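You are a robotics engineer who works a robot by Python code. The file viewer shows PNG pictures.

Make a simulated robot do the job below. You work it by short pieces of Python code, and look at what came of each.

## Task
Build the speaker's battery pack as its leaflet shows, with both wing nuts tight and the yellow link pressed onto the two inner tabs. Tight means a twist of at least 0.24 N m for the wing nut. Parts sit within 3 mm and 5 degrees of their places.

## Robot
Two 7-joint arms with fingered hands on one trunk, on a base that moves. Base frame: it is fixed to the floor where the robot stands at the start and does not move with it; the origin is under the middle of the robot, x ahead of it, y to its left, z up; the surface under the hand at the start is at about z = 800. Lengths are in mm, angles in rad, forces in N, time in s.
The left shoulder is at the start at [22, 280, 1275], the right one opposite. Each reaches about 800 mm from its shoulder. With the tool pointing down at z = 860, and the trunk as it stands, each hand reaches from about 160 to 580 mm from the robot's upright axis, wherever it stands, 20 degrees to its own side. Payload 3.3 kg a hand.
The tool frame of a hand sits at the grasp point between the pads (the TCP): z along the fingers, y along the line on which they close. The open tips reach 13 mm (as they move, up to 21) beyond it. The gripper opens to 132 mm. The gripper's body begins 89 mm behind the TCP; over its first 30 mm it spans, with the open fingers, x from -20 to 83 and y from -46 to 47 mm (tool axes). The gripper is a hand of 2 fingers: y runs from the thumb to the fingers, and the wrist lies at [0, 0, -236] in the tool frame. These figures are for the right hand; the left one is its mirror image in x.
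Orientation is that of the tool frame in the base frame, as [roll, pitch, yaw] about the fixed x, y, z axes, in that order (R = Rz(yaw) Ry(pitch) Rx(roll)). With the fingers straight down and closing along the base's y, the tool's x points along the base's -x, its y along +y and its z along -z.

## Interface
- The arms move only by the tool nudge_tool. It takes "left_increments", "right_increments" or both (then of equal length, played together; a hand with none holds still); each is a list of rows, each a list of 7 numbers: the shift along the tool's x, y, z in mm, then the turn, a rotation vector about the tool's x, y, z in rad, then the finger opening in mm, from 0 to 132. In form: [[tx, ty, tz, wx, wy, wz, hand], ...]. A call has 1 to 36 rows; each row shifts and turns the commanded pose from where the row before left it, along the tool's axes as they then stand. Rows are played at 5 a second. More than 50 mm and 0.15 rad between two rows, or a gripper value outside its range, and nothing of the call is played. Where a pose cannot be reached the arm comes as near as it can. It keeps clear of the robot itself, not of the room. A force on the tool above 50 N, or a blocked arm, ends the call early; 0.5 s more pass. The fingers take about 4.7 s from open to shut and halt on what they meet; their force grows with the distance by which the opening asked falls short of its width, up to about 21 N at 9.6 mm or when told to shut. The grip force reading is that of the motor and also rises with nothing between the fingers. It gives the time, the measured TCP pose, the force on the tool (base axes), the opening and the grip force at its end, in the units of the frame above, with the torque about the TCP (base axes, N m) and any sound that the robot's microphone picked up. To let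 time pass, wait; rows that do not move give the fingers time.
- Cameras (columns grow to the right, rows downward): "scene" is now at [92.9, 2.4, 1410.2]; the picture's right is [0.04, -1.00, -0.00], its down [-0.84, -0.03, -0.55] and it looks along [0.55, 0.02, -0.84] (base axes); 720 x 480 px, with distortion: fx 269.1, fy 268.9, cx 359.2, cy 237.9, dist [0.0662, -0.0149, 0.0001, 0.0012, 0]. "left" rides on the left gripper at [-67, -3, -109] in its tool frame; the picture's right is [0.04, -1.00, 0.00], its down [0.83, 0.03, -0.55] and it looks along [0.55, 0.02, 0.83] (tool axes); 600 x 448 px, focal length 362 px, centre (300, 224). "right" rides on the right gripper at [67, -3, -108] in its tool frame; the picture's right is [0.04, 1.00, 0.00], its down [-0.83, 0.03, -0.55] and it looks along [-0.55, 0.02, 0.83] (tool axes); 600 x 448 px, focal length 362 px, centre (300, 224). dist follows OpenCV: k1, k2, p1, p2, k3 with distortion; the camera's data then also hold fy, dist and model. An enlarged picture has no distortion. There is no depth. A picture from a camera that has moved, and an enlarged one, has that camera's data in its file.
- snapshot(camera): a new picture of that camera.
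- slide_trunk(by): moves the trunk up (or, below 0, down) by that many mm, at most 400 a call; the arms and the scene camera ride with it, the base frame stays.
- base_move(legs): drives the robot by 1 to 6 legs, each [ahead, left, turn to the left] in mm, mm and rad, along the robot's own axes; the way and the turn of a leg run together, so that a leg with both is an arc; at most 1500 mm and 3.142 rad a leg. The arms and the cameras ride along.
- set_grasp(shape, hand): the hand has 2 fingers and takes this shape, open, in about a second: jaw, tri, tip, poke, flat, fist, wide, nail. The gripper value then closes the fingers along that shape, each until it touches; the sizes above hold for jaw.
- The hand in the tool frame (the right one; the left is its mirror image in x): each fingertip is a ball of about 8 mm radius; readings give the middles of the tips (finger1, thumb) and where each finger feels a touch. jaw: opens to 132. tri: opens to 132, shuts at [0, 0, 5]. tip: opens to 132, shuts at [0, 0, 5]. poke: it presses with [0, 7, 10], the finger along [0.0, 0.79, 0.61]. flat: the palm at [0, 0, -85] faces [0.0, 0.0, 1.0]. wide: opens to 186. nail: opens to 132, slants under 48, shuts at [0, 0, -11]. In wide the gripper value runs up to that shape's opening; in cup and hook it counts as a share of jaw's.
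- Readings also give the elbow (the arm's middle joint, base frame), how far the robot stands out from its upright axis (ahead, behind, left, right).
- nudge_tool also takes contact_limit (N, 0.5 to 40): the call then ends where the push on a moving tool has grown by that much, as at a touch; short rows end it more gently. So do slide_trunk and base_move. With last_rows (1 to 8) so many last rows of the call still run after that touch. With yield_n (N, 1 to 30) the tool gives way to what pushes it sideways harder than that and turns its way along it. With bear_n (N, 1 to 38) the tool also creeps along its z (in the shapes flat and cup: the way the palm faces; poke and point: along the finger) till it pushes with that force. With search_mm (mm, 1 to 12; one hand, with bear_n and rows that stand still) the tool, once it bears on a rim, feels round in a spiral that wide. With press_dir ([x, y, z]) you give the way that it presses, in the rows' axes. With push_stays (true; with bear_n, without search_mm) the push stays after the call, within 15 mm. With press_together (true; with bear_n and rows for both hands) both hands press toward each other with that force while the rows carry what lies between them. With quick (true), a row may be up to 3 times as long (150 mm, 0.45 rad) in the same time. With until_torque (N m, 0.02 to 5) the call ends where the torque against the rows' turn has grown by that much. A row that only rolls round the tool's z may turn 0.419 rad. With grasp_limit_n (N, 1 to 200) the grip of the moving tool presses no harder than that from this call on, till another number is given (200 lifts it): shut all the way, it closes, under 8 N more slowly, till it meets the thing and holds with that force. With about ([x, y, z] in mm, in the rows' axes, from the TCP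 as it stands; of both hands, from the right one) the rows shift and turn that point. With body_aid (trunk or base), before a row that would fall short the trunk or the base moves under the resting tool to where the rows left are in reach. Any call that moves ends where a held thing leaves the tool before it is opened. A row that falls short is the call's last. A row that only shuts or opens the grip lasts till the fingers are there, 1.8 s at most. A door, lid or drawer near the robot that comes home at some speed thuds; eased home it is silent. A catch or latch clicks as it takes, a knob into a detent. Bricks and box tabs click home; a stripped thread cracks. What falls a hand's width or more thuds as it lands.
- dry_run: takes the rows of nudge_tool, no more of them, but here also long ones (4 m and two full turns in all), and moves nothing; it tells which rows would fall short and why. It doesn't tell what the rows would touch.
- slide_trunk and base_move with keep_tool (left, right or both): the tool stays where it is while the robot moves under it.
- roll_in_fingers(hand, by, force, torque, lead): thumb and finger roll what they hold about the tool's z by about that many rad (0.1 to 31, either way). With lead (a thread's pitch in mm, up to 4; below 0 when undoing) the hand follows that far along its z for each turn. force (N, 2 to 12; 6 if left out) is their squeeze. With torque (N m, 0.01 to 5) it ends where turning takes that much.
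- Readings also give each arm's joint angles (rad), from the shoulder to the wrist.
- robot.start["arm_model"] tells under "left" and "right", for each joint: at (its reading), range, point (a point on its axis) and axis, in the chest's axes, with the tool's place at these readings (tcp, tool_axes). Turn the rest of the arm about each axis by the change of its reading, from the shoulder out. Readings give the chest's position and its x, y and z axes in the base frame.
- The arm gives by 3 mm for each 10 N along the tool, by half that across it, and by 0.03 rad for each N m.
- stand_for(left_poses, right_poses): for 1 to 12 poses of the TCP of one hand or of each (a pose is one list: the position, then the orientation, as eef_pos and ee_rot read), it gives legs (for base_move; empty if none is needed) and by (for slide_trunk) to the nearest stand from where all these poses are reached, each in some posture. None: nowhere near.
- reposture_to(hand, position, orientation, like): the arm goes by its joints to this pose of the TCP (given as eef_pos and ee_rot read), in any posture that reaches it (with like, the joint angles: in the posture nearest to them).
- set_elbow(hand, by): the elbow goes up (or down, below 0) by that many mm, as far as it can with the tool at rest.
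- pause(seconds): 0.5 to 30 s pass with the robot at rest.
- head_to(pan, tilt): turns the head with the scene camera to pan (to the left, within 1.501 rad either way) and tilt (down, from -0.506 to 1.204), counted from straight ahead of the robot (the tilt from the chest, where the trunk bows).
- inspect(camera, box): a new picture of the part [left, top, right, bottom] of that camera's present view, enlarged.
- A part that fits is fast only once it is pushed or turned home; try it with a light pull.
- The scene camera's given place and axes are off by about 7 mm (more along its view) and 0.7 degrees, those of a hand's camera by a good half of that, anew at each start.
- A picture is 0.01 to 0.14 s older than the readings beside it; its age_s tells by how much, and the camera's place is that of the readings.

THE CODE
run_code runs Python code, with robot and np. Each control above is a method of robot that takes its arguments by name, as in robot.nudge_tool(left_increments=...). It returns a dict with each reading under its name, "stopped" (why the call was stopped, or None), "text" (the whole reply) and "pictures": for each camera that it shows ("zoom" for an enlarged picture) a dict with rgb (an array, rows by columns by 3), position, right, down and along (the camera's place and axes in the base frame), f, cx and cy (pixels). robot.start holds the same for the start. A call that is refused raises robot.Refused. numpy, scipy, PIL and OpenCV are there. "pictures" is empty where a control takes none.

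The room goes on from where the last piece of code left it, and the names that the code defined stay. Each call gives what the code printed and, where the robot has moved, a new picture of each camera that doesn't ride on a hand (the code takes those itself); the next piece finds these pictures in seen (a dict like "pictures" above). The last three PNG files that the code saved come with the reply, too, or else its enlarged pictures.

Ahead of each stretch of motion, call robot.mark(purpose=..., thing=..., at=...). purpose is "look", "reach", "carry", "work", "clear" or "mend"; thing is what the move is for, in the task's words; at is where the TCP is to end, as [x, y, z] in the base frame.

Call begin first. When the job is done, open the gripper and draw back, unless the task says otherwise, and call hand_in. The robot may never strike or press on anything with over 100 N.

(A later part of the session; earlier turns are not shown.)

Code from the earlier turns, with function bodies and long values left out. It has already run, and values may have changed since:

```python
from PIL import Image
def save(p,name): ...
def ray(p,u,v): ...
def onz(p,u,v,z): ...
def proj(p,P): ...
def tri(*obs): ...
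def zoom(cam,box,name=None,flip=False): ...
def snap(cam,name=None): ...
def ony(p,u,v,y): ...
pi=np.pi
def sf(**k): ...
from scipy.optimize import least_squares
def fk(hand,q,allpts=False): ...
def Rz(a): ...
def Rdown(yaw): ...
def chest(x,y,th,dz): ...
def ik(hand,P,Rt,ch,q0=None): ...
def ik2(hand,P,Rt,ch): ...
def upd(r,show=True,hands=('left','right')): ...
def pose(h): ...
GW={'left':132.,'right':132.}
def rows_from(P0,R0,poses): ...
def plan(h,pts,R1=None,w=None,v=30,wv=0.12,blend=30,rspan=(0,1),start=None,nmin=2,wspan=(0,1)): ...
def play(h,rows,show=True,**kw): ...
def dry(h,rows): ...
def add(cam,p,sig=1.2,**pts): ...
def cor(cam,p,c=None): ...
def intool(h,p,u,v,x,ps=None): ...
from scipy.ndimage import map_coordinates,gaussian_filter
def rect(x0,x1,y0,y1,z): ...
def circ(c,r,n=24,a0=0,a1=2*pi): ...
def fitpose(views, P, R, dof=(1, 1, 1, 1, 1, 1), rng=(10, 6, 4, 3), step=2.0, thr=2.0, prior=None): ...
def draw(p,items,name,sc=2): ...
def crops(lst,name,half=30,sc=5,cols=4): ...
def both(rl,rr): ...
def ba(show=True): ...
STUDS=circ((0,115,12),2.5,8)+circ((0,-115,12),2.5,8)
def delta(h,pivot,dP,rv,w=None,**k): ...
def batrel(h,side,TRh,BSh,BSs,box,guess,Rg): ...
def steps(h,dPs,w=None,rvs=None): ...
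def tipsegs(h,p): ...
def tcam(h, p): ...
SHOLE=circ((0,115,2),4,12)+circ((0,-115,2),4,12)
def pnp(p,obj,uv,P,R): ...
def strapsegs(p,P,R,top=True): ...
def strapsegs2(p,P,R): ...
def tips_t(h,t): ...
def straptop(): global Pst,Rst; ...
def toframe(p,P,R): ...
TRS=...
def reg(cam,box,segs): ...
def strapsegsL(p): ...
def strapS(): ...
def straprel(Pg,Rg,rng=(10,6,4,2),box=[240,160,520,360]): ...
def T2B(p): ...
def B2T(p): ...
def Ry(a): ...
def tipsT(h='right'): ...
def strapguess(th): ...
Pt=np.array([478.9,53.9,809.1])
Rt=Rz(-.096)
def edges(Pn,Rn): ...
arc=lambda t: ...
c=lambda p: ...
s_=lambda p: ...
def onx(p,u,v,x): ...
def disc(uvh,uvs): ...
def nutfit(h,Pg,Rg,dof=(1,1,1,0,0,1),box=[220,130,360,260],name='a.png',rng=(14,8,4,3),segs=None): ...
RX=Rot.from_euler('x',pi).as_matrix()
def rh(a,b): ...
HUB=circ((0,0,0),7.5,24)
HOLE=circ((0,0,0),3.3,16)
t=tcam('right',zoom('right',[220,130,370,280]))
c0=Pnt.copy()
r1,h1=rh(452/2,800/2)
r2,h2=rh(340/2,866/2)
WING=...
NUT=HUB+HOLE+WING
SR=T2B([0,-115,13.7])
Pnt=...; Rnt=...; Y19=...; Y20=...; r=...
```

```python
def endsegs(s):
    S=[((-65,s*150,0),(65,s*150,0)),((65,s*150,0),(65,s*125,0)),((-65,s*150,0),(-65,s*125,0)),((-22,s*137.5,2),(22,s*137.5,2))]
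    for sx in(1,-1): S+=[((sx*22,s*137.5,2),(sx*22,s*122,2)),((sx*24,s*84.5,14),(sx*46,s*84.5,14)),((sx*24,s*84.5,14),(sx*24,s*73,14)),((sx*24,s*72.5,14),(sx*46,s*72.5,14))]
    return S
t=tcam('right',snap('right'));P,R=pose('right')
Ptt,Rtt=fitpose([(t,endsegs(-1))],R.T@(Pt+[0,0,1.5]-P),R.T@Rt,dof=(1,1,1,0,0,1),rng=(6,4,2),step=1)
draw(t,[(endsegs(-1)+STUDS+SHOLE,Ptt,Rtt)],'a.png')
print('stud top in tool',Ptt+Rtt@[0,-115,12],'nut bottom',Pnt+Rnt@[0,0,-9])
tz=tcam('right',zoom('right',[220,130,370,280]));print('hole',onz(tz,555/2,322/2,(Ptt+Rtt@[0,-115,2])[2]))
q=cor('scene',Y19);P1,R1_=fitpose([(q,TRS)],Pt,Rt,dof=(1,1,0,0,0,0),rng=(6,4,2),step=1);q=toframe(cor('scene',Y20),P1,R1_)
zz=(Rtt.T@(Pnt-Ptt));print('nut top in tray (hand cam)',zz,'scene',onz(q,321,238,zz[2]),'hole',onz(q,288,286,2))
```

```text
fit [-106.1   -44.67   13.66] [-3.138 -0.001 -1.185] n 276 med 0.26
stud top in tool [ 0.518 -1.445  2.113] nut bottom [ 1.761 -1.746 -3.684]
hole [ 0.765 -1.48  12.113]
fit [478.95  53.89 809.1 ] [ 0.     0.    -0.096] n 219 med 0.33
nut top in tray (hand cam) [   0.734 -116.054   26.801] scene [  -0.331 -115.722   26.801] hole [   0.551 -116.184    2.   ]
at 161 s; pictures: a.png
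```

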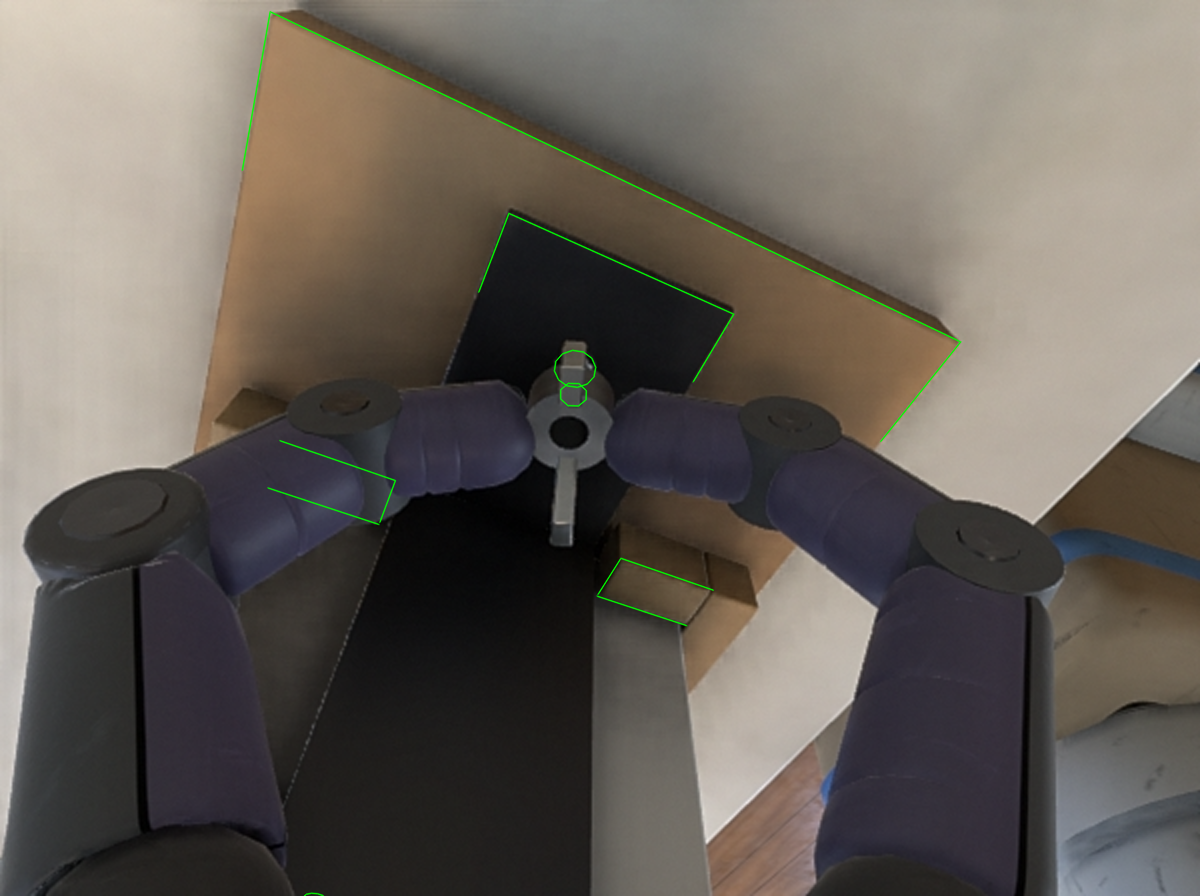

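```python
r=play('right',[[-.6,.1,1,0,0,0,0],[-.45,0,2,0,0,0,0],[0,0,2,0,0,0,0],[0,0,1.5,0,0,0,0],[0,0,1,0,0,0,0],[0,0,1,0,0,0,0],[0,0,.7,0,0,0,0]],contact_limit=2.5)
def nutrel(h,s):
    global Pnt,Rnt
    Pnt,Rnt=nutfit(h,Pnt,Rnt,dof=(1,)*6,box=[220,130,370,280] if h=='right' else [235,130,385,280])
    t=tcam(h,snap(h));P,R=pose(h)
    Ptt,Rtt=fitpose([(t,endsegs(s))],R.T@(Pt+[0,0,1.5]-P),R.T@Rt,dof=(1,1,1,0,0,1),rng=(8,4,2),step=1)
    draw(t,[(endsegs(s)+STUDS,Ptt,Rtt)],'b.png',1)
    print('stud top in tool',Ptt+Rtt@[0,s*115,12],'nut bottom',Pnt+Rnt@[0,0,-9],'nut bottom in tray',Rtt.T@(Pnt+Rnt@[0,0,-9]-Ptt))
    return Ptt+Rtt@[0,s*115,12]
sp=nutrel('right',-1);zoom('scene',[415,275,475,320],'c.png');
```

```text
t 162.8 stopped: stopped in row 7 (right hand): the force on the tool changed by as much as was asked; the commanded pose now lies on the row's line, as far along as the tool got
  > right_touch: [[2.4, 6.7, -10.9], [3.1, -8.2, -12.1]]
  > right joints allow a turn about the tool's z of: [2.967, -3.142]
  > stopped in row 7 (right hand): the force on the tool changed by as much as was asked; the commanded pose now lies on the row's line, as far along as the tool got
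  right [466.4, -57.9, 814.5] [3.14, -0.003, -1.291] F [-0.9, 1.5, 0.8] T [-0.02, 0.04, -0.01] w 10.5 g 3.3 q [1.815, 0.178, -1.97, 2.133, -1.162, -0.016, 0.056]
fit [  2.53  -1.67 -12.62] [ 3.139 -0.011 -0.005] n 156 med 0.75
fit [-105.33  -40.88    5.3 ] [-3.138  0.    -1.218] n 230 med 0.65
stud top in tool [ 2.61  -1.09  -6.311] nut bottom [ 2.432 -1.645 -3.619] nut bottom in tray [   0.458 -114.651    9.306]
at 163 s; pictures: scene, a.png, b.png, c.png
```

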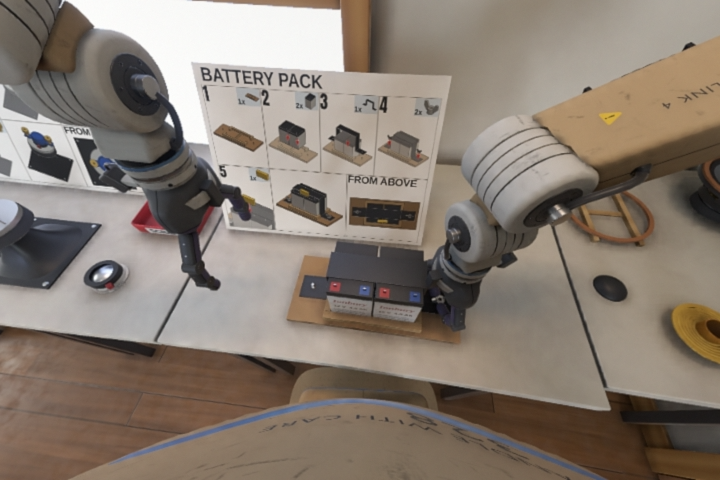

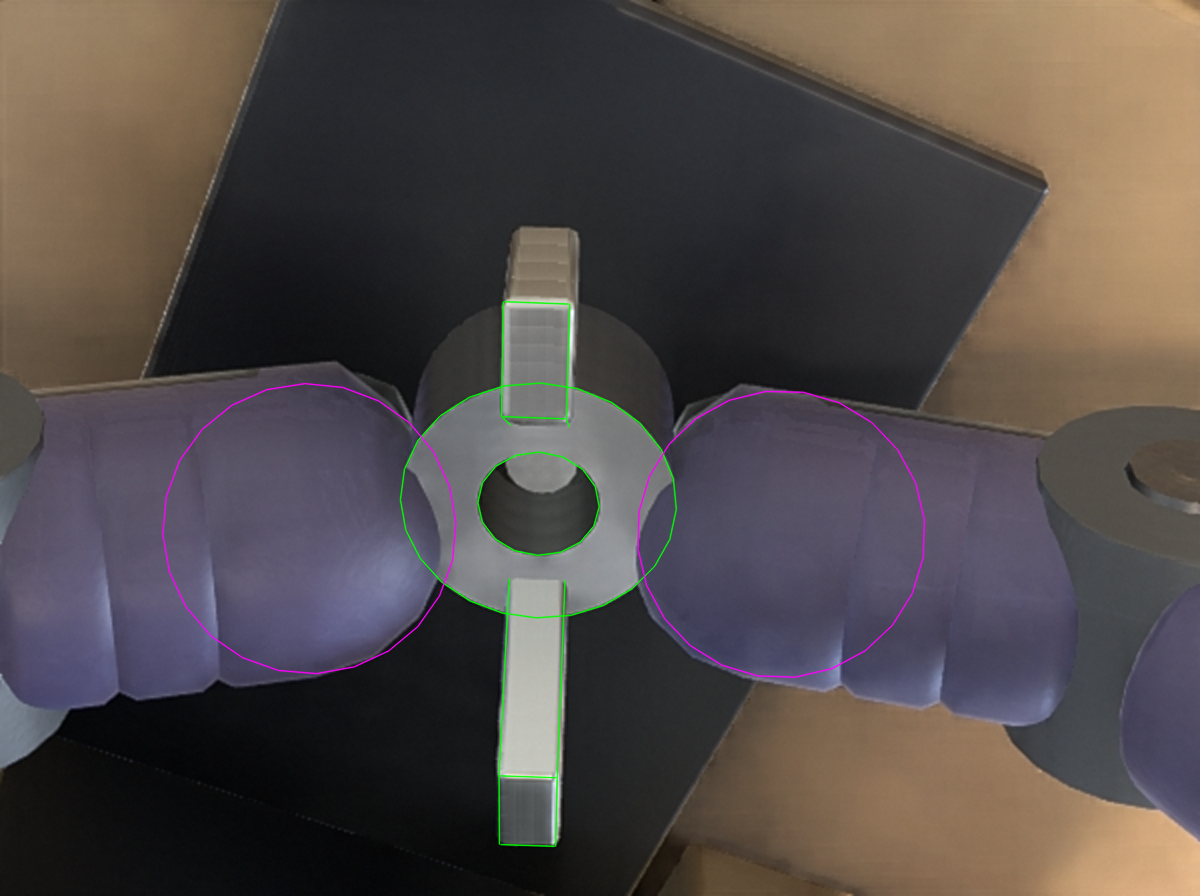

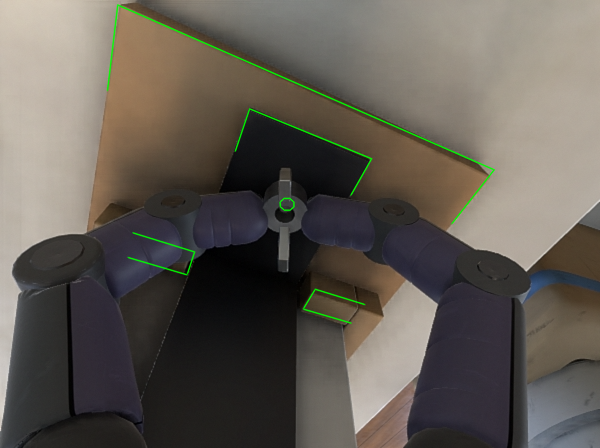

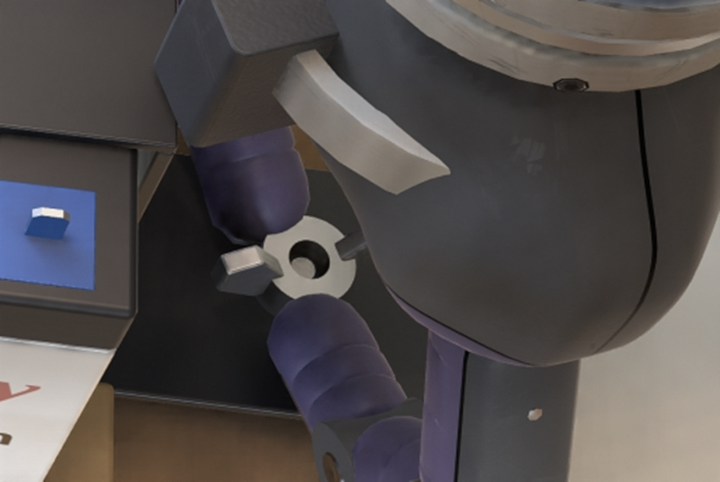

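```python
robot.mark(purpose='work',thing='wing nut',at=[SR[0],SR[1],814.5])
r=play('right',[[.6,0,0,0,0,.05,0],[.6,0,0,0,0,.11,0]]+[[0,0,0,0,0,.14,0]]*4+[[0,0,0,0,0,.07,0]],bear_n=2,about=[1.5,-1.6,0])
sp=nutrel('right',-1);zoom('scene',[380,200,530,360],'c.png');
```

```text
t 164.6 stopped: None
  > right_touch: [[1.2, 6.8, -9.6], [0.7, -7.3, -12.6]]
  > right joints allow a turn about the tool's z of: [2.094, -3.84]
  right [468.1, -58.9, 815.5] [3.14, -0.006, -2.074] F [0.7, 1.8, 1.2] T [-0.06, 0.04, 0.09] w 10.7 g 5.3 q [1.766, 0.197, -1.913, 2.115, -1.23, -0.024, 0.813]
fit [-6.19 -2.71  0.05] [-3.126 -0.142 -0.043] n 89 med 0.96
fit [-104.97   42.41    4.59] [-3.137  0.004 -1.962] n 276 med 0.32
stud top in tool [ 1.396 -1.465 -6.847] nut bottom [-7.469 -2.793  8.957] nut bottom in tray [   4.551 -107.39    -3.858]
at 165 s; pictures: scene, a.png, b.png, c.png
```

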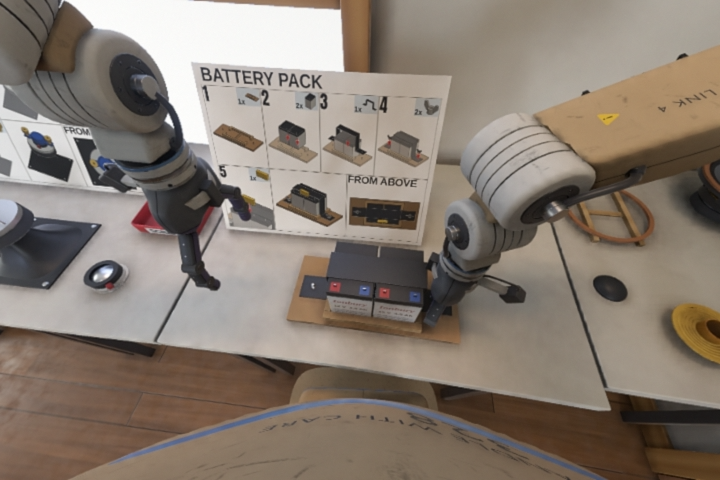

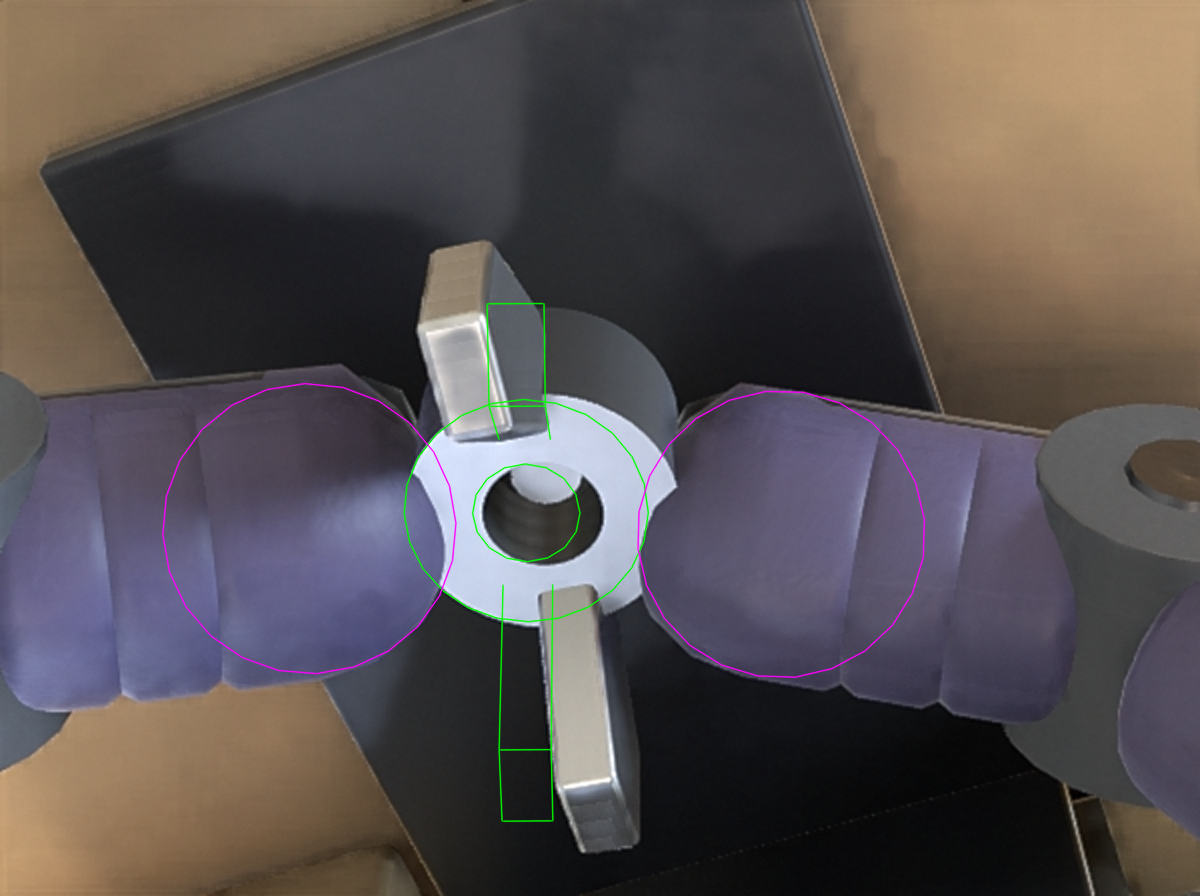

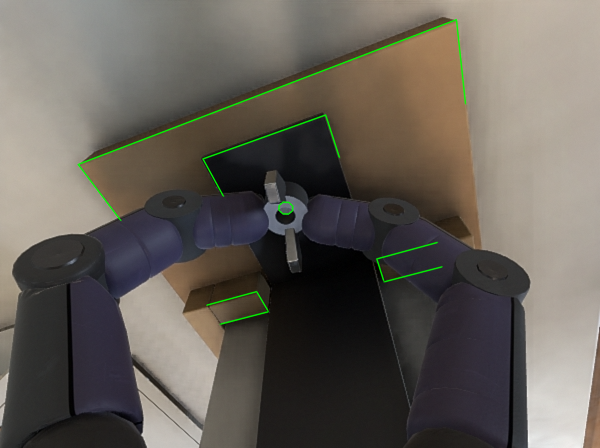

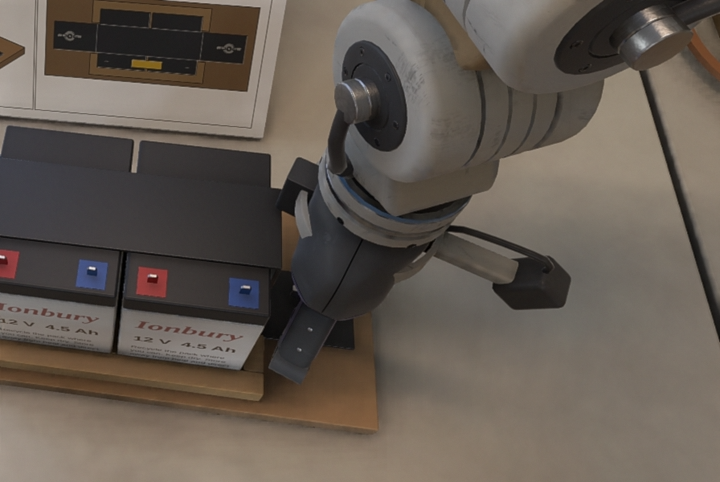

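```python
def turn(a,w,n=None,extra=(0,0,0)):
    n=n or max(2,int(np.ceil(abs(a)/.12)));k=np.arange(n);v=np.minimum(1,np.minimum(k+.8,n-k-.2)/1.6);v/=v.sum()
    return [[*(np.array(extra,float)*x),0,0,a*x,w] for x in v]
r=play('right',[[0,0,0,0,0,0,20]],grasp_limit_n=11,show=False);print(r['right_gripper_width'],r['right_fingertips'])
r=play('right',turn(-.79,20,n=5,extra=(.7,0,0)),about=[.8,-1.3,0])
Rnt=Rz(.42)@RX;Pnt=np.array([1,-1.5,-12.8])
sp=nutrel('right',-1);print(r['right_fingertips'])
```

```text
18.5 [[0.2, 17.4, -10.3], [-0.1, -18.6, -11.7]]
t 166.9 stopped: None
  > right joints allow a turn about the tool's z of: [2.967, -3.142]
  right [467.8, -60.4, 813.7] [3.141, 0.001, -1.286] F [0.0, -0.2, -0.3] T [-0.01, -0.03, 0.02] w 18.5 g 0.1 q [1.796, 0.192, -1.965, 2.126, -1.173, -0.03, 0.033]
fit [  0.54  -0.78 -14.13] [3.086 0.017 0.465] n 154 med 0.72
fit [-107.78  -39.18    4.46] [ 3.141  0.001 -1.223] n 234 med 0.68
stud top in tool [ 0.322  0.035 -7.619] nut bottom [ 0.452 -0.268 -5.143] nut bottom in tray [   0.327 -115.016    9.524]
[[0.4, 18.4, -11.0], [-0.1, -18.6, -11.7]]
at 167 s; pictures: scene, a.png, b.png
```

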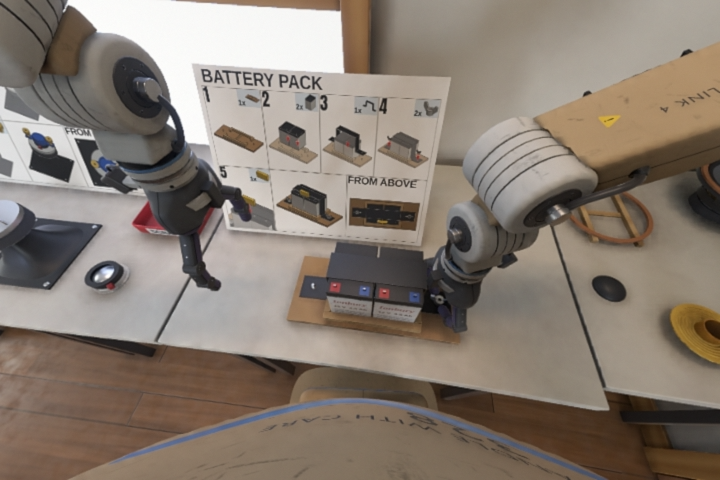

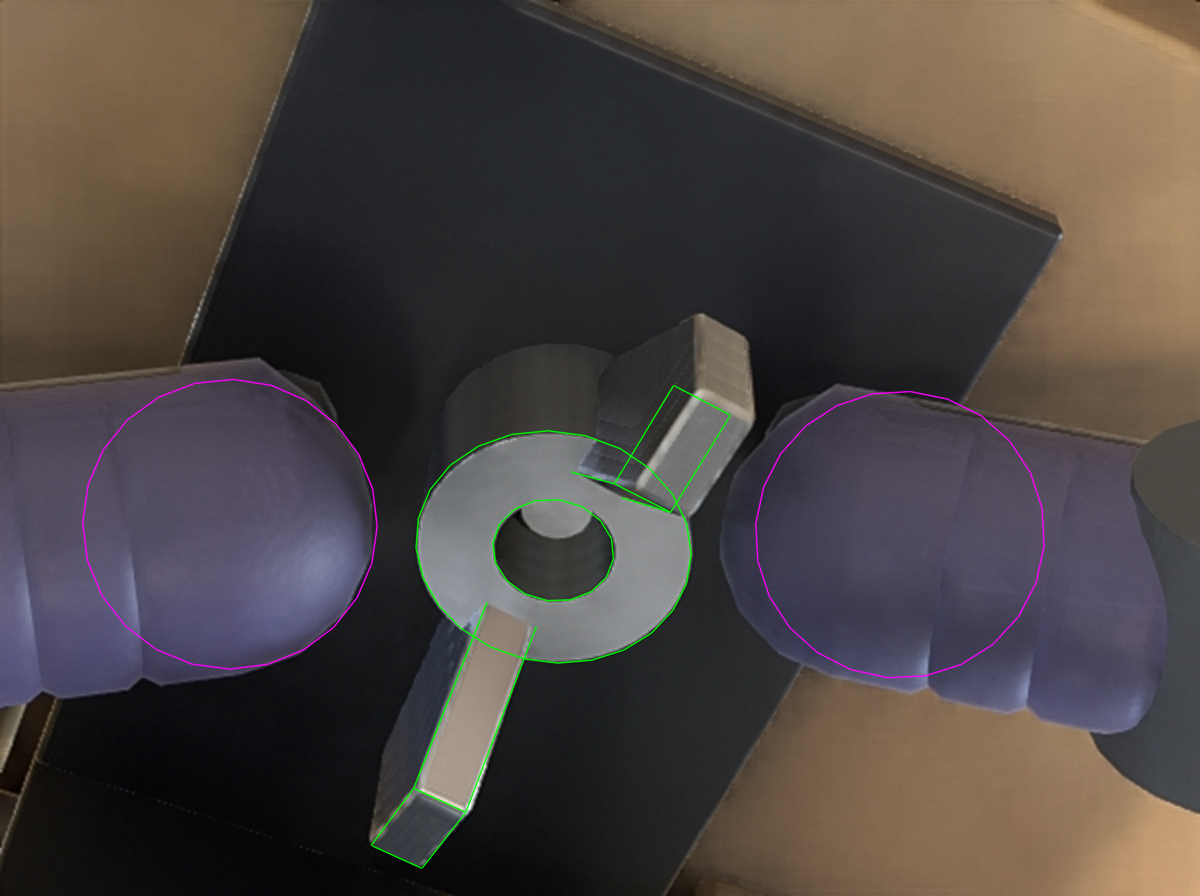

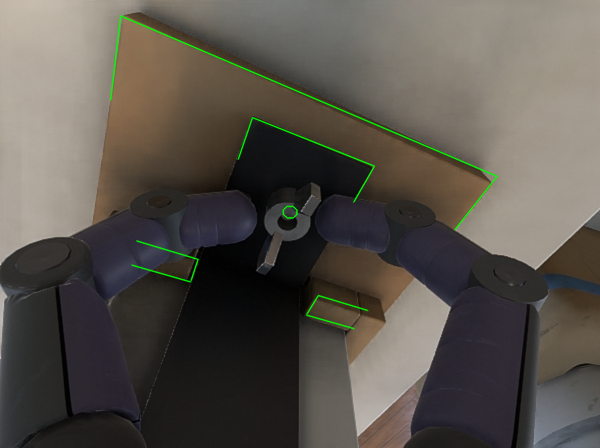

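```python
r=play('right',[[0,0,0,0,0,0,0]],show=False);print(r['right_gripper_width'],r['right_finger_force'])
r=play('right',turn(.79,0,n=7,extra=(0,0,.5)),about=[.3,-.6,0])
Rnt=Rz(.4)@RX;sp=nutrel('right',-1);Image.open('a.png').save('c.png')
r=play('right',[[0,0,-.9,0,0,0,0],[0,0,-.9,0,0,0,0],[0,0,0,0,0,0,0],[0,0,0,0,0,0,0]])
sp=nutrel('right',-1)
```

```text
11.1 11.0
t 169.7 stopped: None
  > right_touch: [[-0.1, 7.0, -11.1], [-0.2, -7.3, -11.6]]
  > right joints allow a turn about the tool's z of: [2.094, -3.84]
  right [468.2, -60.4, 813.5] [-3.14, -0.001, -2.077] F [0.1, -1.3, 0.1] T [0.04, 0.0, 0.02] w 9.8 g 11.1 q [1.747, 0.208, -1.904, 2.119, -1.244, -0.042, 0.813]
fit [  0.29  -1.08 -13.75] [ 3.134 -0.019  0.388] n 154 med 0.76
fit [-106.14   43.99    3.95] [-3.14  -0.001 -1.975] n 272 med 0.28
stud top in tool [-0.414 -1.299 -7.87 ] nut bottom [ 0.105 -1.087 -4.747] nut bottom in tray [  -0.395 -115.398    8.878]
t 170.6 stopped: None
  > left_mean force: [-0.13, 0.02, -0.11]
  > right_mean force: [0.02, -1.16, -2.57]
  > right_touch: [[0.2, 7.1, -9.6], [-0.4, -7.5, -12.2]]
  > right joints allow a turn about the tool's z of: [2.094, -3.84]
  right [468.2, -60.4, 814.2] [-3.14, -0.001, -2.077] F [0.6, -0.9, -2.9] T [0.04, 0.01, 0.04] w 9.5 g 10.9 q [1.749, 0.208, -1.902, 2.121, -1.244, -0.04, 0.815]
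fit [  0.6   -1.05 -13.55] [3.135 0.004 0.384] n 137 med 0.42
fit [-105.98   44.35    4.62] [-3.14  -0.001 -1.979] n 277 med 0.29
stud top in tool [-0.414 -1.301 -7.2  ] nut bottom [ 0.617 -0.974 -4.546] nut bottom in tray [  -0.707 -115.821    9.346]
at 171 s; pictures: scene, c.png, a.png, b.png
```

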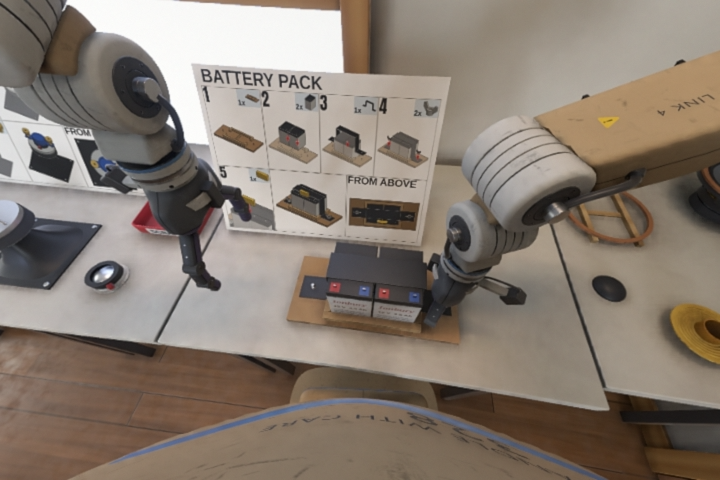

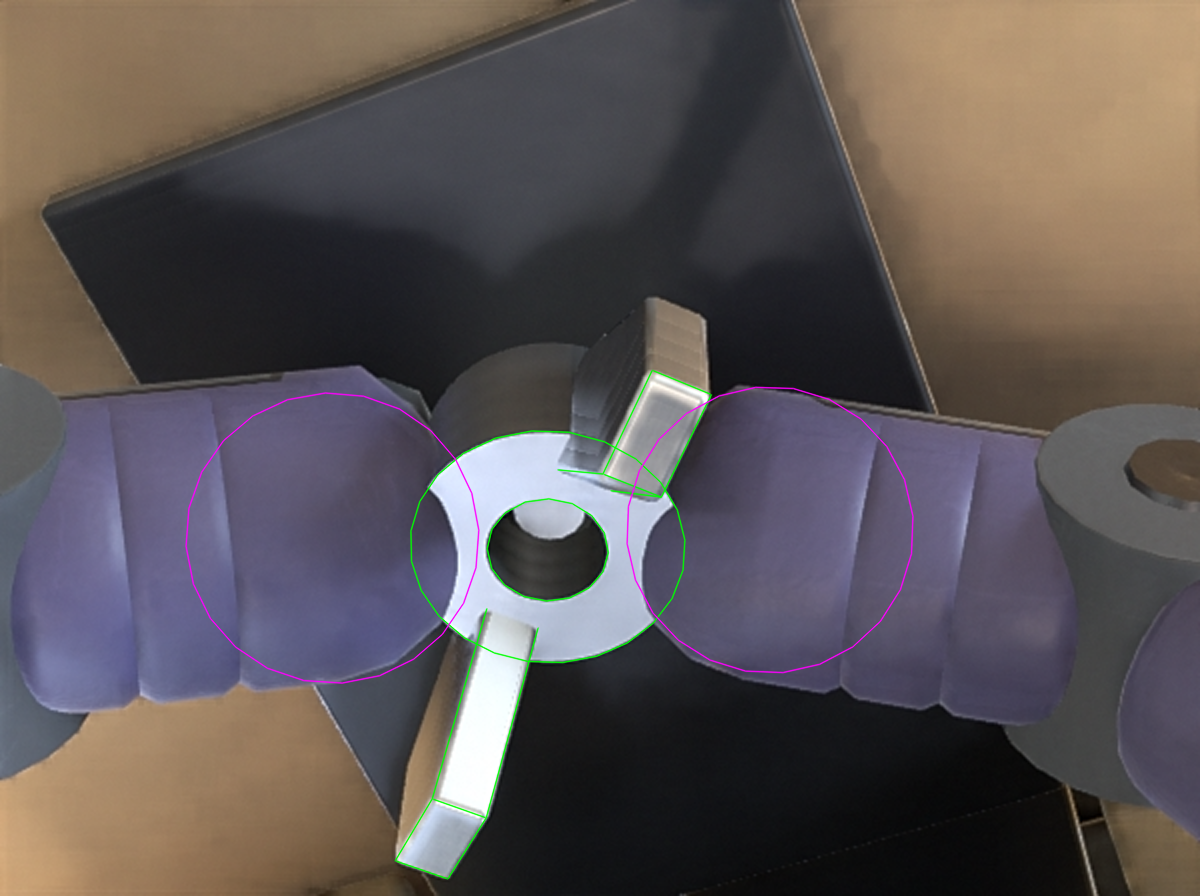

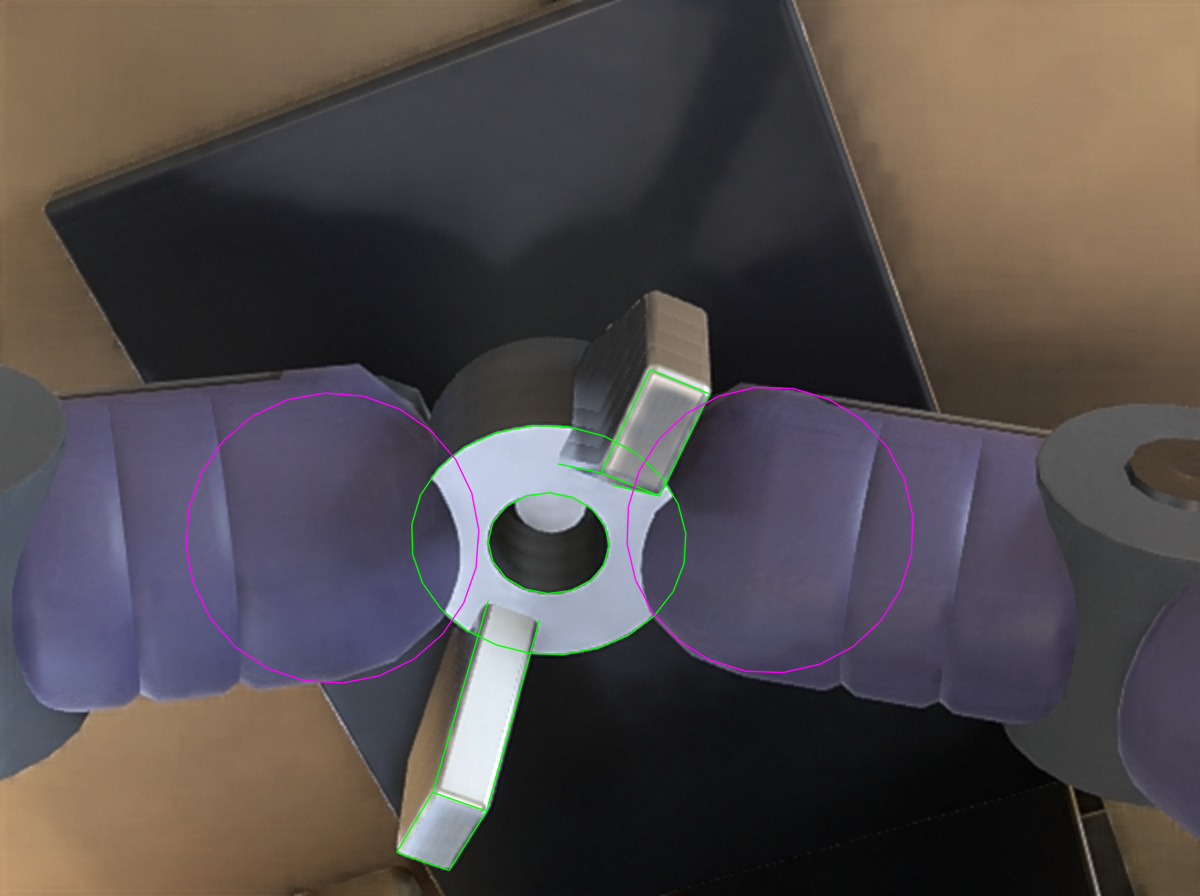

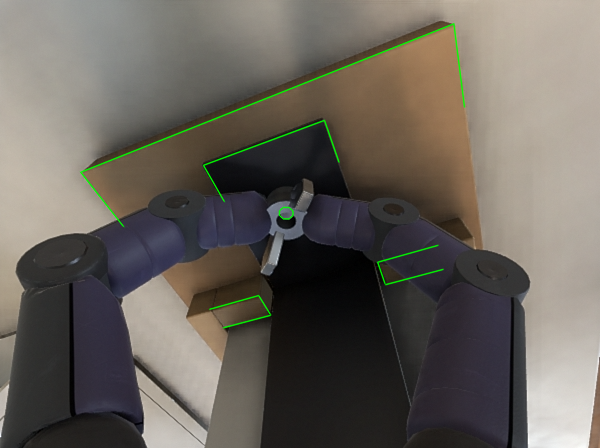

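```python
P,R=pose('right');print(P+R@sp,SR)
SRc=np.array([468.6,-60.4,827.2])  # hub top on the stud axis
RN=Rt@Rdown(-pi/2)
r=play('right',[[0,0,0,0,0,0,24]],grasp_limit_n=200,show=False)
r=play('right',plan('right',[SRc[0],SRc[1],842],RN,w=36,v=8,rspan=(.3,1)))
r=upd(robot.set_grasp(shape='jaw',hand='right'),hands=('right',));GW['right']=132
def pegTCP(c,ang,rho,off,Rg): return c+Rt@[rho*np.cos(ang),rho*np.sin(ang),8]-Rg@off
ANG=np.radians(134);OFF=np.array([0,52,5.])
rows=plan('right',pegTCP(SRc,ANG,14.5,OFF,RN),RN,w=88,v=8,nmin=9,wspan=(0,.8))
d=dry('right',rows)
r=play('right',rows);tipsT();print(r['right_fingertips'])
t=tcam('right',snap('right'));P,R=pose('right')
draw(t,[(NUT,R.T@(SRc-P),R.T@Rz(-2.462)),tips_t('right',t)],'a.png');zoom('scene',[380,200,530,360],'c.png');
```

```text
[469.532 -60.657 821.402] [467.877 -60.57  822.8  ]
t 173.7 stopped: None
  > right joints allow a turn about the tool's z of: [2.618, -3.491]
  right [467.1, -60.8, 841.5] [3.141, -0.003, -1.663] F [-0.8, -0.5, 0.0] T [-0.02, -0.03, 0.03] w 34.0 g 0.0 q [1.85, 0.216, -1.88, 2.162, -1.232, 0.056, 0.436]
t 174.6 stopped: None
  right [467.0, -60.9, 841.4] [3.139, -0.004, -1.665] F [0.2, 0.8, -0.1] T [0.03, 0.0, 0.02] w 128.5 g 0.1 q [1.85, 0.216, -1.88, 2.162, -1.232, 0.056, 0.438]
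9 rows; dry: every row is in reach
right fingertips at the last pose, as now bent (base frame): [[439.0, -48.0, 835.0], [585.0, -62.0, 836.0]]
t 176.8 stopped: None
  > right joints allow a turn about the tool's z of: [2.793, -3.316]
  right [512.9, -53.4, 840.7] [-3.14, 0.005, -1.666] F [0.3, -0.5, 0.9] T [-0.01, -0.01, 0.0] w 86.6 g 0.0 q [1.843, 0.211, -1.901, 1.96, -1.223, 0.101, 0.25]
tips(T) [array([  -8.1, -103.3,   26.9]), array([  95.2, -103.3,   27.6])] touch(T) []
[[-0.3, 52.2, 4.6], [-0.2, -51.1, 4.1]]
at 177 s; pictures: scene, a.png, c.png
```

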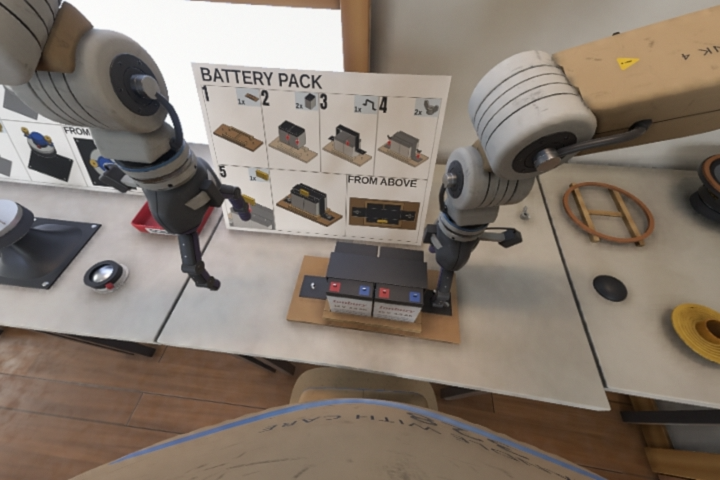

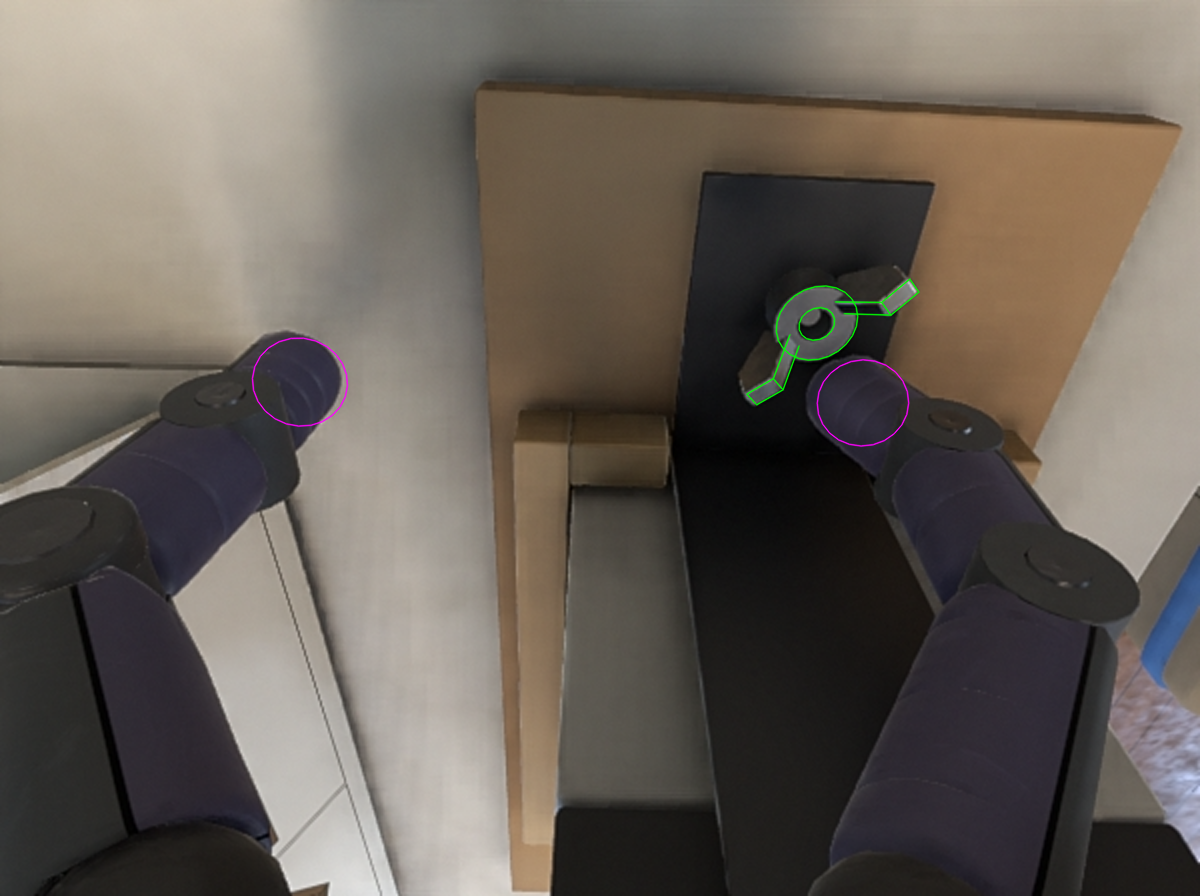

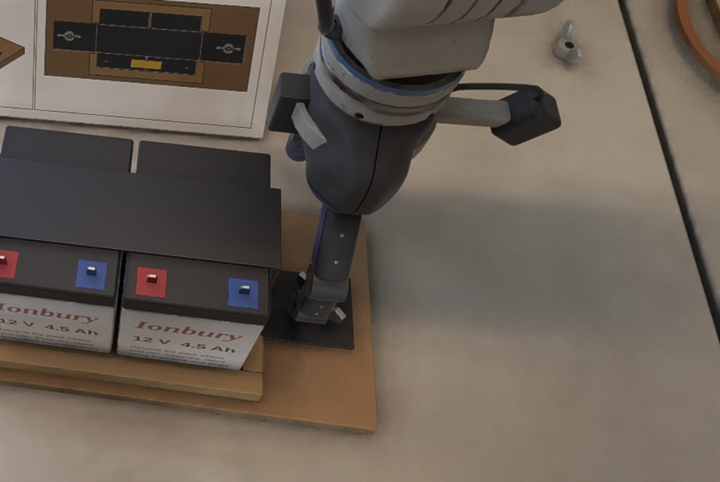

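```python
import io,contextlib
def edgescore(im,p,segs,P,R):
    X=np.array([np.array(a)+t*(np.array(b)-np.array(a)) for a,b in segs for t in(.2,.4,.6,.8)]);uv=proj(p,X@R.T+P)
    return np.minimum(map_coordinates(im,[uv[:,1]-.5,uv[:,0]-.5],order=1,mode='nearest'),12).mean()
def nutstate(h,c,name='a.png'):
    P,R=pose(h);t0=tcam(h,snap(h));Pg=R.T@(c-P);u,v=proj(t0,Pg)
    u=np.clip(u,75,525);v=np.clip(v,60,388)
    t=tcam(h,zoom(h,[u-75,v-56,u+75,v+56]))
    with contextlib.redirect_stdout(io.StringIO()):
        Pn_,_=fitpose([(t,HUB+HOLE+HOLE)],Pg,R.T,dof=(1,1,0,0,0,0),rng=(14,8,4),step=.7,thr=1.5)
        g=gaussian_filter(np.asarray(t['rgb'],float).mean(2),1.2);gm=gaussian_filter(np.hypot(*np.gradient(g)),1.5)
        A=np.radians(np.arange(0,180,1.));sc=[edgescore(gm,t,WING,Pn_,R.T@Rt@Rz(a)) for a in A];a=A[int(np.argmax(sc))]
        P2,R2=fitpose([(t,NUT)],Pn_,R.T@Rt@Rz(a),dof=(1,1,1,0,0,1),rng=(4,3),step=.7,thr=1.5)
    draw(t,[(NUT,Pn_,R.T@Rt@Rz(a)),tips_t(h,t)],name,1)
    print('nut in tool',Pn_.round(1),'base',(P+R@Pn_).round(1),'free fit',(P+R@P2).round(1),'wing angle',round(np.degrees(a)))
    return Pn_,a
def orbit(c,peg,turns,w,rho=14.5,n=12,dz=1.,ease=True):
    v=np.array(peg[:2])-c[:2];a0=np.arctan2(v[1],v[0]);r0=np.hypot(*v);N=max(1,int(round(turns*n)))
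    s=np.ones(N)
    if ease and N>4: s[0]=s[-1]=.6
    u=np.cumsum(s)/s.sum();rows=[];prev=np.r_[v,0]
    for i,x in enumerate(u):
        a=a0+2*pi*turns*x;rr=r0+(rho-r0)*min(1,(i+1)/2);p=np.array([rr*np.cos(a),rr*np.sin(a),dz*turns*x]);rows.append([*map(float,p-prev),0,0,0,w]);prev=p
    print('start radius',round(r0,1));return rows
c,a=nutstate('right',SRc,'b.png');PEG=np.array([0,51,4.8])
r=play('right',orbit(c,PEG,1,88,rho=14,n=14,dz=1));tipsT()
SRc[2]-=.8
c,a=nutstate('right',SRc)
```

```text
nut in tool [11.1 43.1 13.4] base [469.  -60.3 827.2] free fit [468.9 -60.1 826.8] wing angle 44
start radius 13.6
t 180.0 stopped: None
  > right_touch: [[1.6, 57.2, 3.2], -]
  > right joints allow a turn about the tool's z of: [2.793, -3.316]
  right [512.6, -53.6, 840.2] [-3.141, 0.004, -1.667] F [-4.0, -0.4, -0.1] T [-0.01, 0.0, -0.03] w 99.0 g 0.0 q [1.848, 0.204, -1.911, 1.958, -1.211, 0.106, 0.253]
tips(T) [array([ -18.2, -104.2,   27.5]), array([  95. , -103.6,   27. ])] touch(T) [array([ -13.3, -105.4,   27.9])]
nut in tool [11.7 41.6 13.7] base [470.1 -61.1 826.4] free fit [470.4 -61.7 827.6] wing angle 135
at 180 s; pictures: scene, b.png, a.png
```

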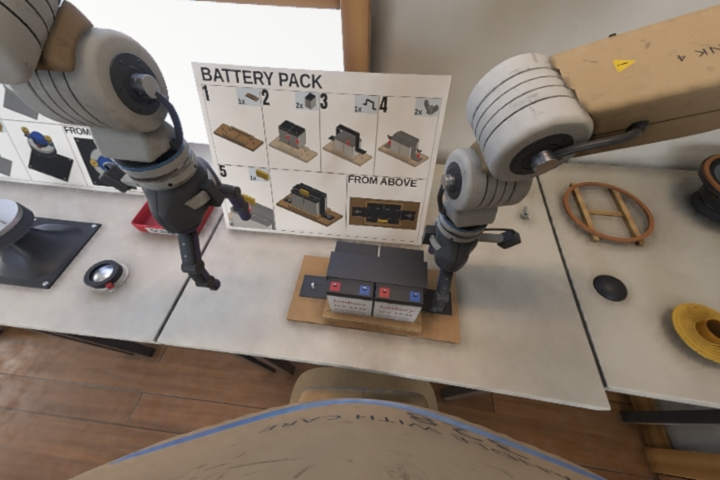

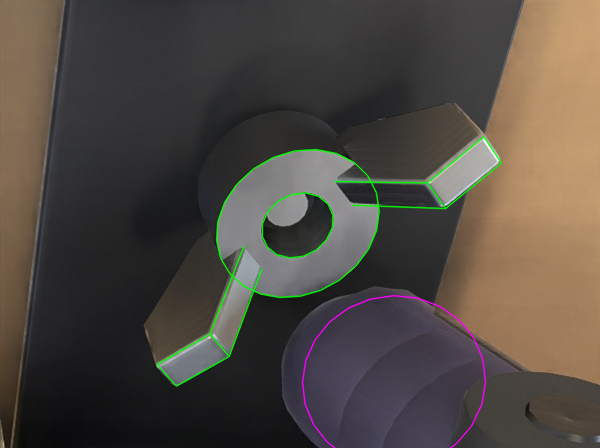

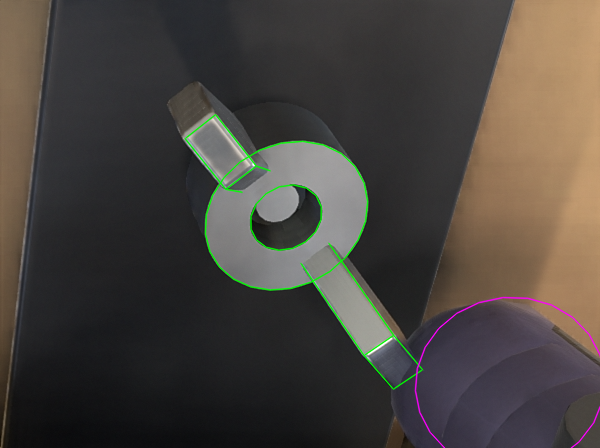

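```python
def depth(h,c,name='a.png',R=None):
    P,R=pose(h);t0=tcam(h,snap(h));u,v=proj(t0,c);t=tcam(h,zoom(h,[u-45,v-34,u+45,v+34]))
    with contextlib.redirect_stdout(io.StringIO()): c2,_=fitpose([(t,HOLE)],c,R.T,dof=(1,1,0,0,0,0),rng=(12,6,4),step=.4,thr=1.)
    g=gaussian_filter(np.asarray(t['rgb'],float).mean(2),1.5);gm=np.hypot(*np.gradient(g));best=[]
    for d in np.arange(-2,8,.1):
        A=np.linspace(0,2*pi,60,endpoint=False);X=c2+np.c_[1.9*np.cos(A),1.9*np.sin(A),-d+0*A]@R;uv=proj(t,X)
        o=t['position'];n=R.T@[0,0,1];Y=o+(X-o)*((c2-o)@n/((X-o)@n))[:,None];vis=np.linalg.norm(Y-c2,axis=1)<2.85
        if vis.sum()>8: best.append((map_coordinates(gm,[uv[vis,1]-.5,uv[vis,0]-.5],order=1).mean(),d))
    d=max(best)[1];print('stud depth below hub top',round(d,1))
    draw(t,[(HOLE+circ((0,0,-d),1.9,16),c2,R.T)],name,1);return d
depth('right',c)
save(zoom('right',[360,120,450,188]),'c.png')
```

```text
stud depth below hub top 3.1
at 181 s; pictures: a.png, c.png
```

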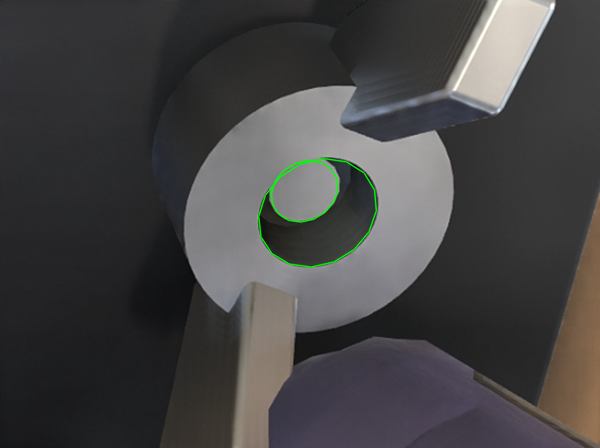

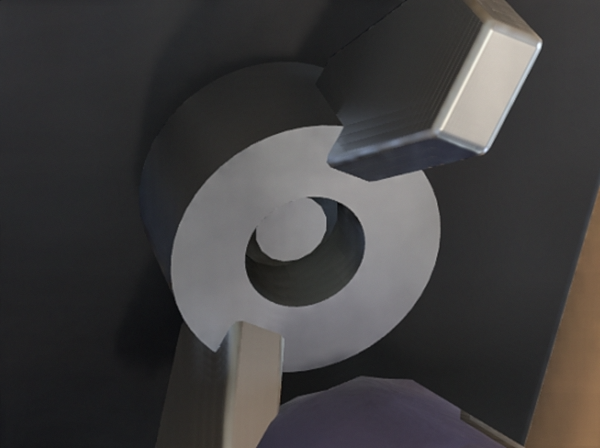

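```python
SRc[2]=825.6
c,a=nutstate('right',SRc,'b.png')
r=play('right',orbit(c,PEG,1.25,88,rho=13.3,n=20,dz=1.6)+[[0,0,0,0,0,0,88]],contact_limit=12);tipsT();print(r['right_fingertips'])
SRc[2]-=2
c,a=nutstate('right',SRc);depth('right',c,'c.png')
```

```text
nut in tool [12.2 42.5 14.5] base [469.1 -61.6 825.6] free fit [469.6 -62.3 827.2] wing angle 71
start radius 14.9
t 186.7 stopped: None
  > right_touch: [[7.6, 48.1, 3.8], -]
  > right joints allow a turn about the tool's z of: [2.793, -3.316]
  right [532.4, -58.9, 836.8] [-3.141, 0.003, -1.669] F [-0.6, 1.7, 1.0] T [0.03, 0.01, -0.15] w 83.4 g 0.1 q [1.836, 0.222, -1.922, 1.878, -1.216, 0.117, 0.164]
tips(T) [array([  16.6, -107.4,   21.9]), array([ 117.1, -107.6,   22.4])] touch(T) [array([  16. , -114.6,   23.8])]
[[0.4, 47.5, 5.8], [0.3, -53.0, 5.3]]
nut in tool [ 7.3 62.8 13.1] base [469.2 -60.  823.6] free fit [470.1 -61.  825.5] wing angle 0
stud depth below hub top 2.0
at 187 s; pictures: scene, b.png, a.png, c.png
```

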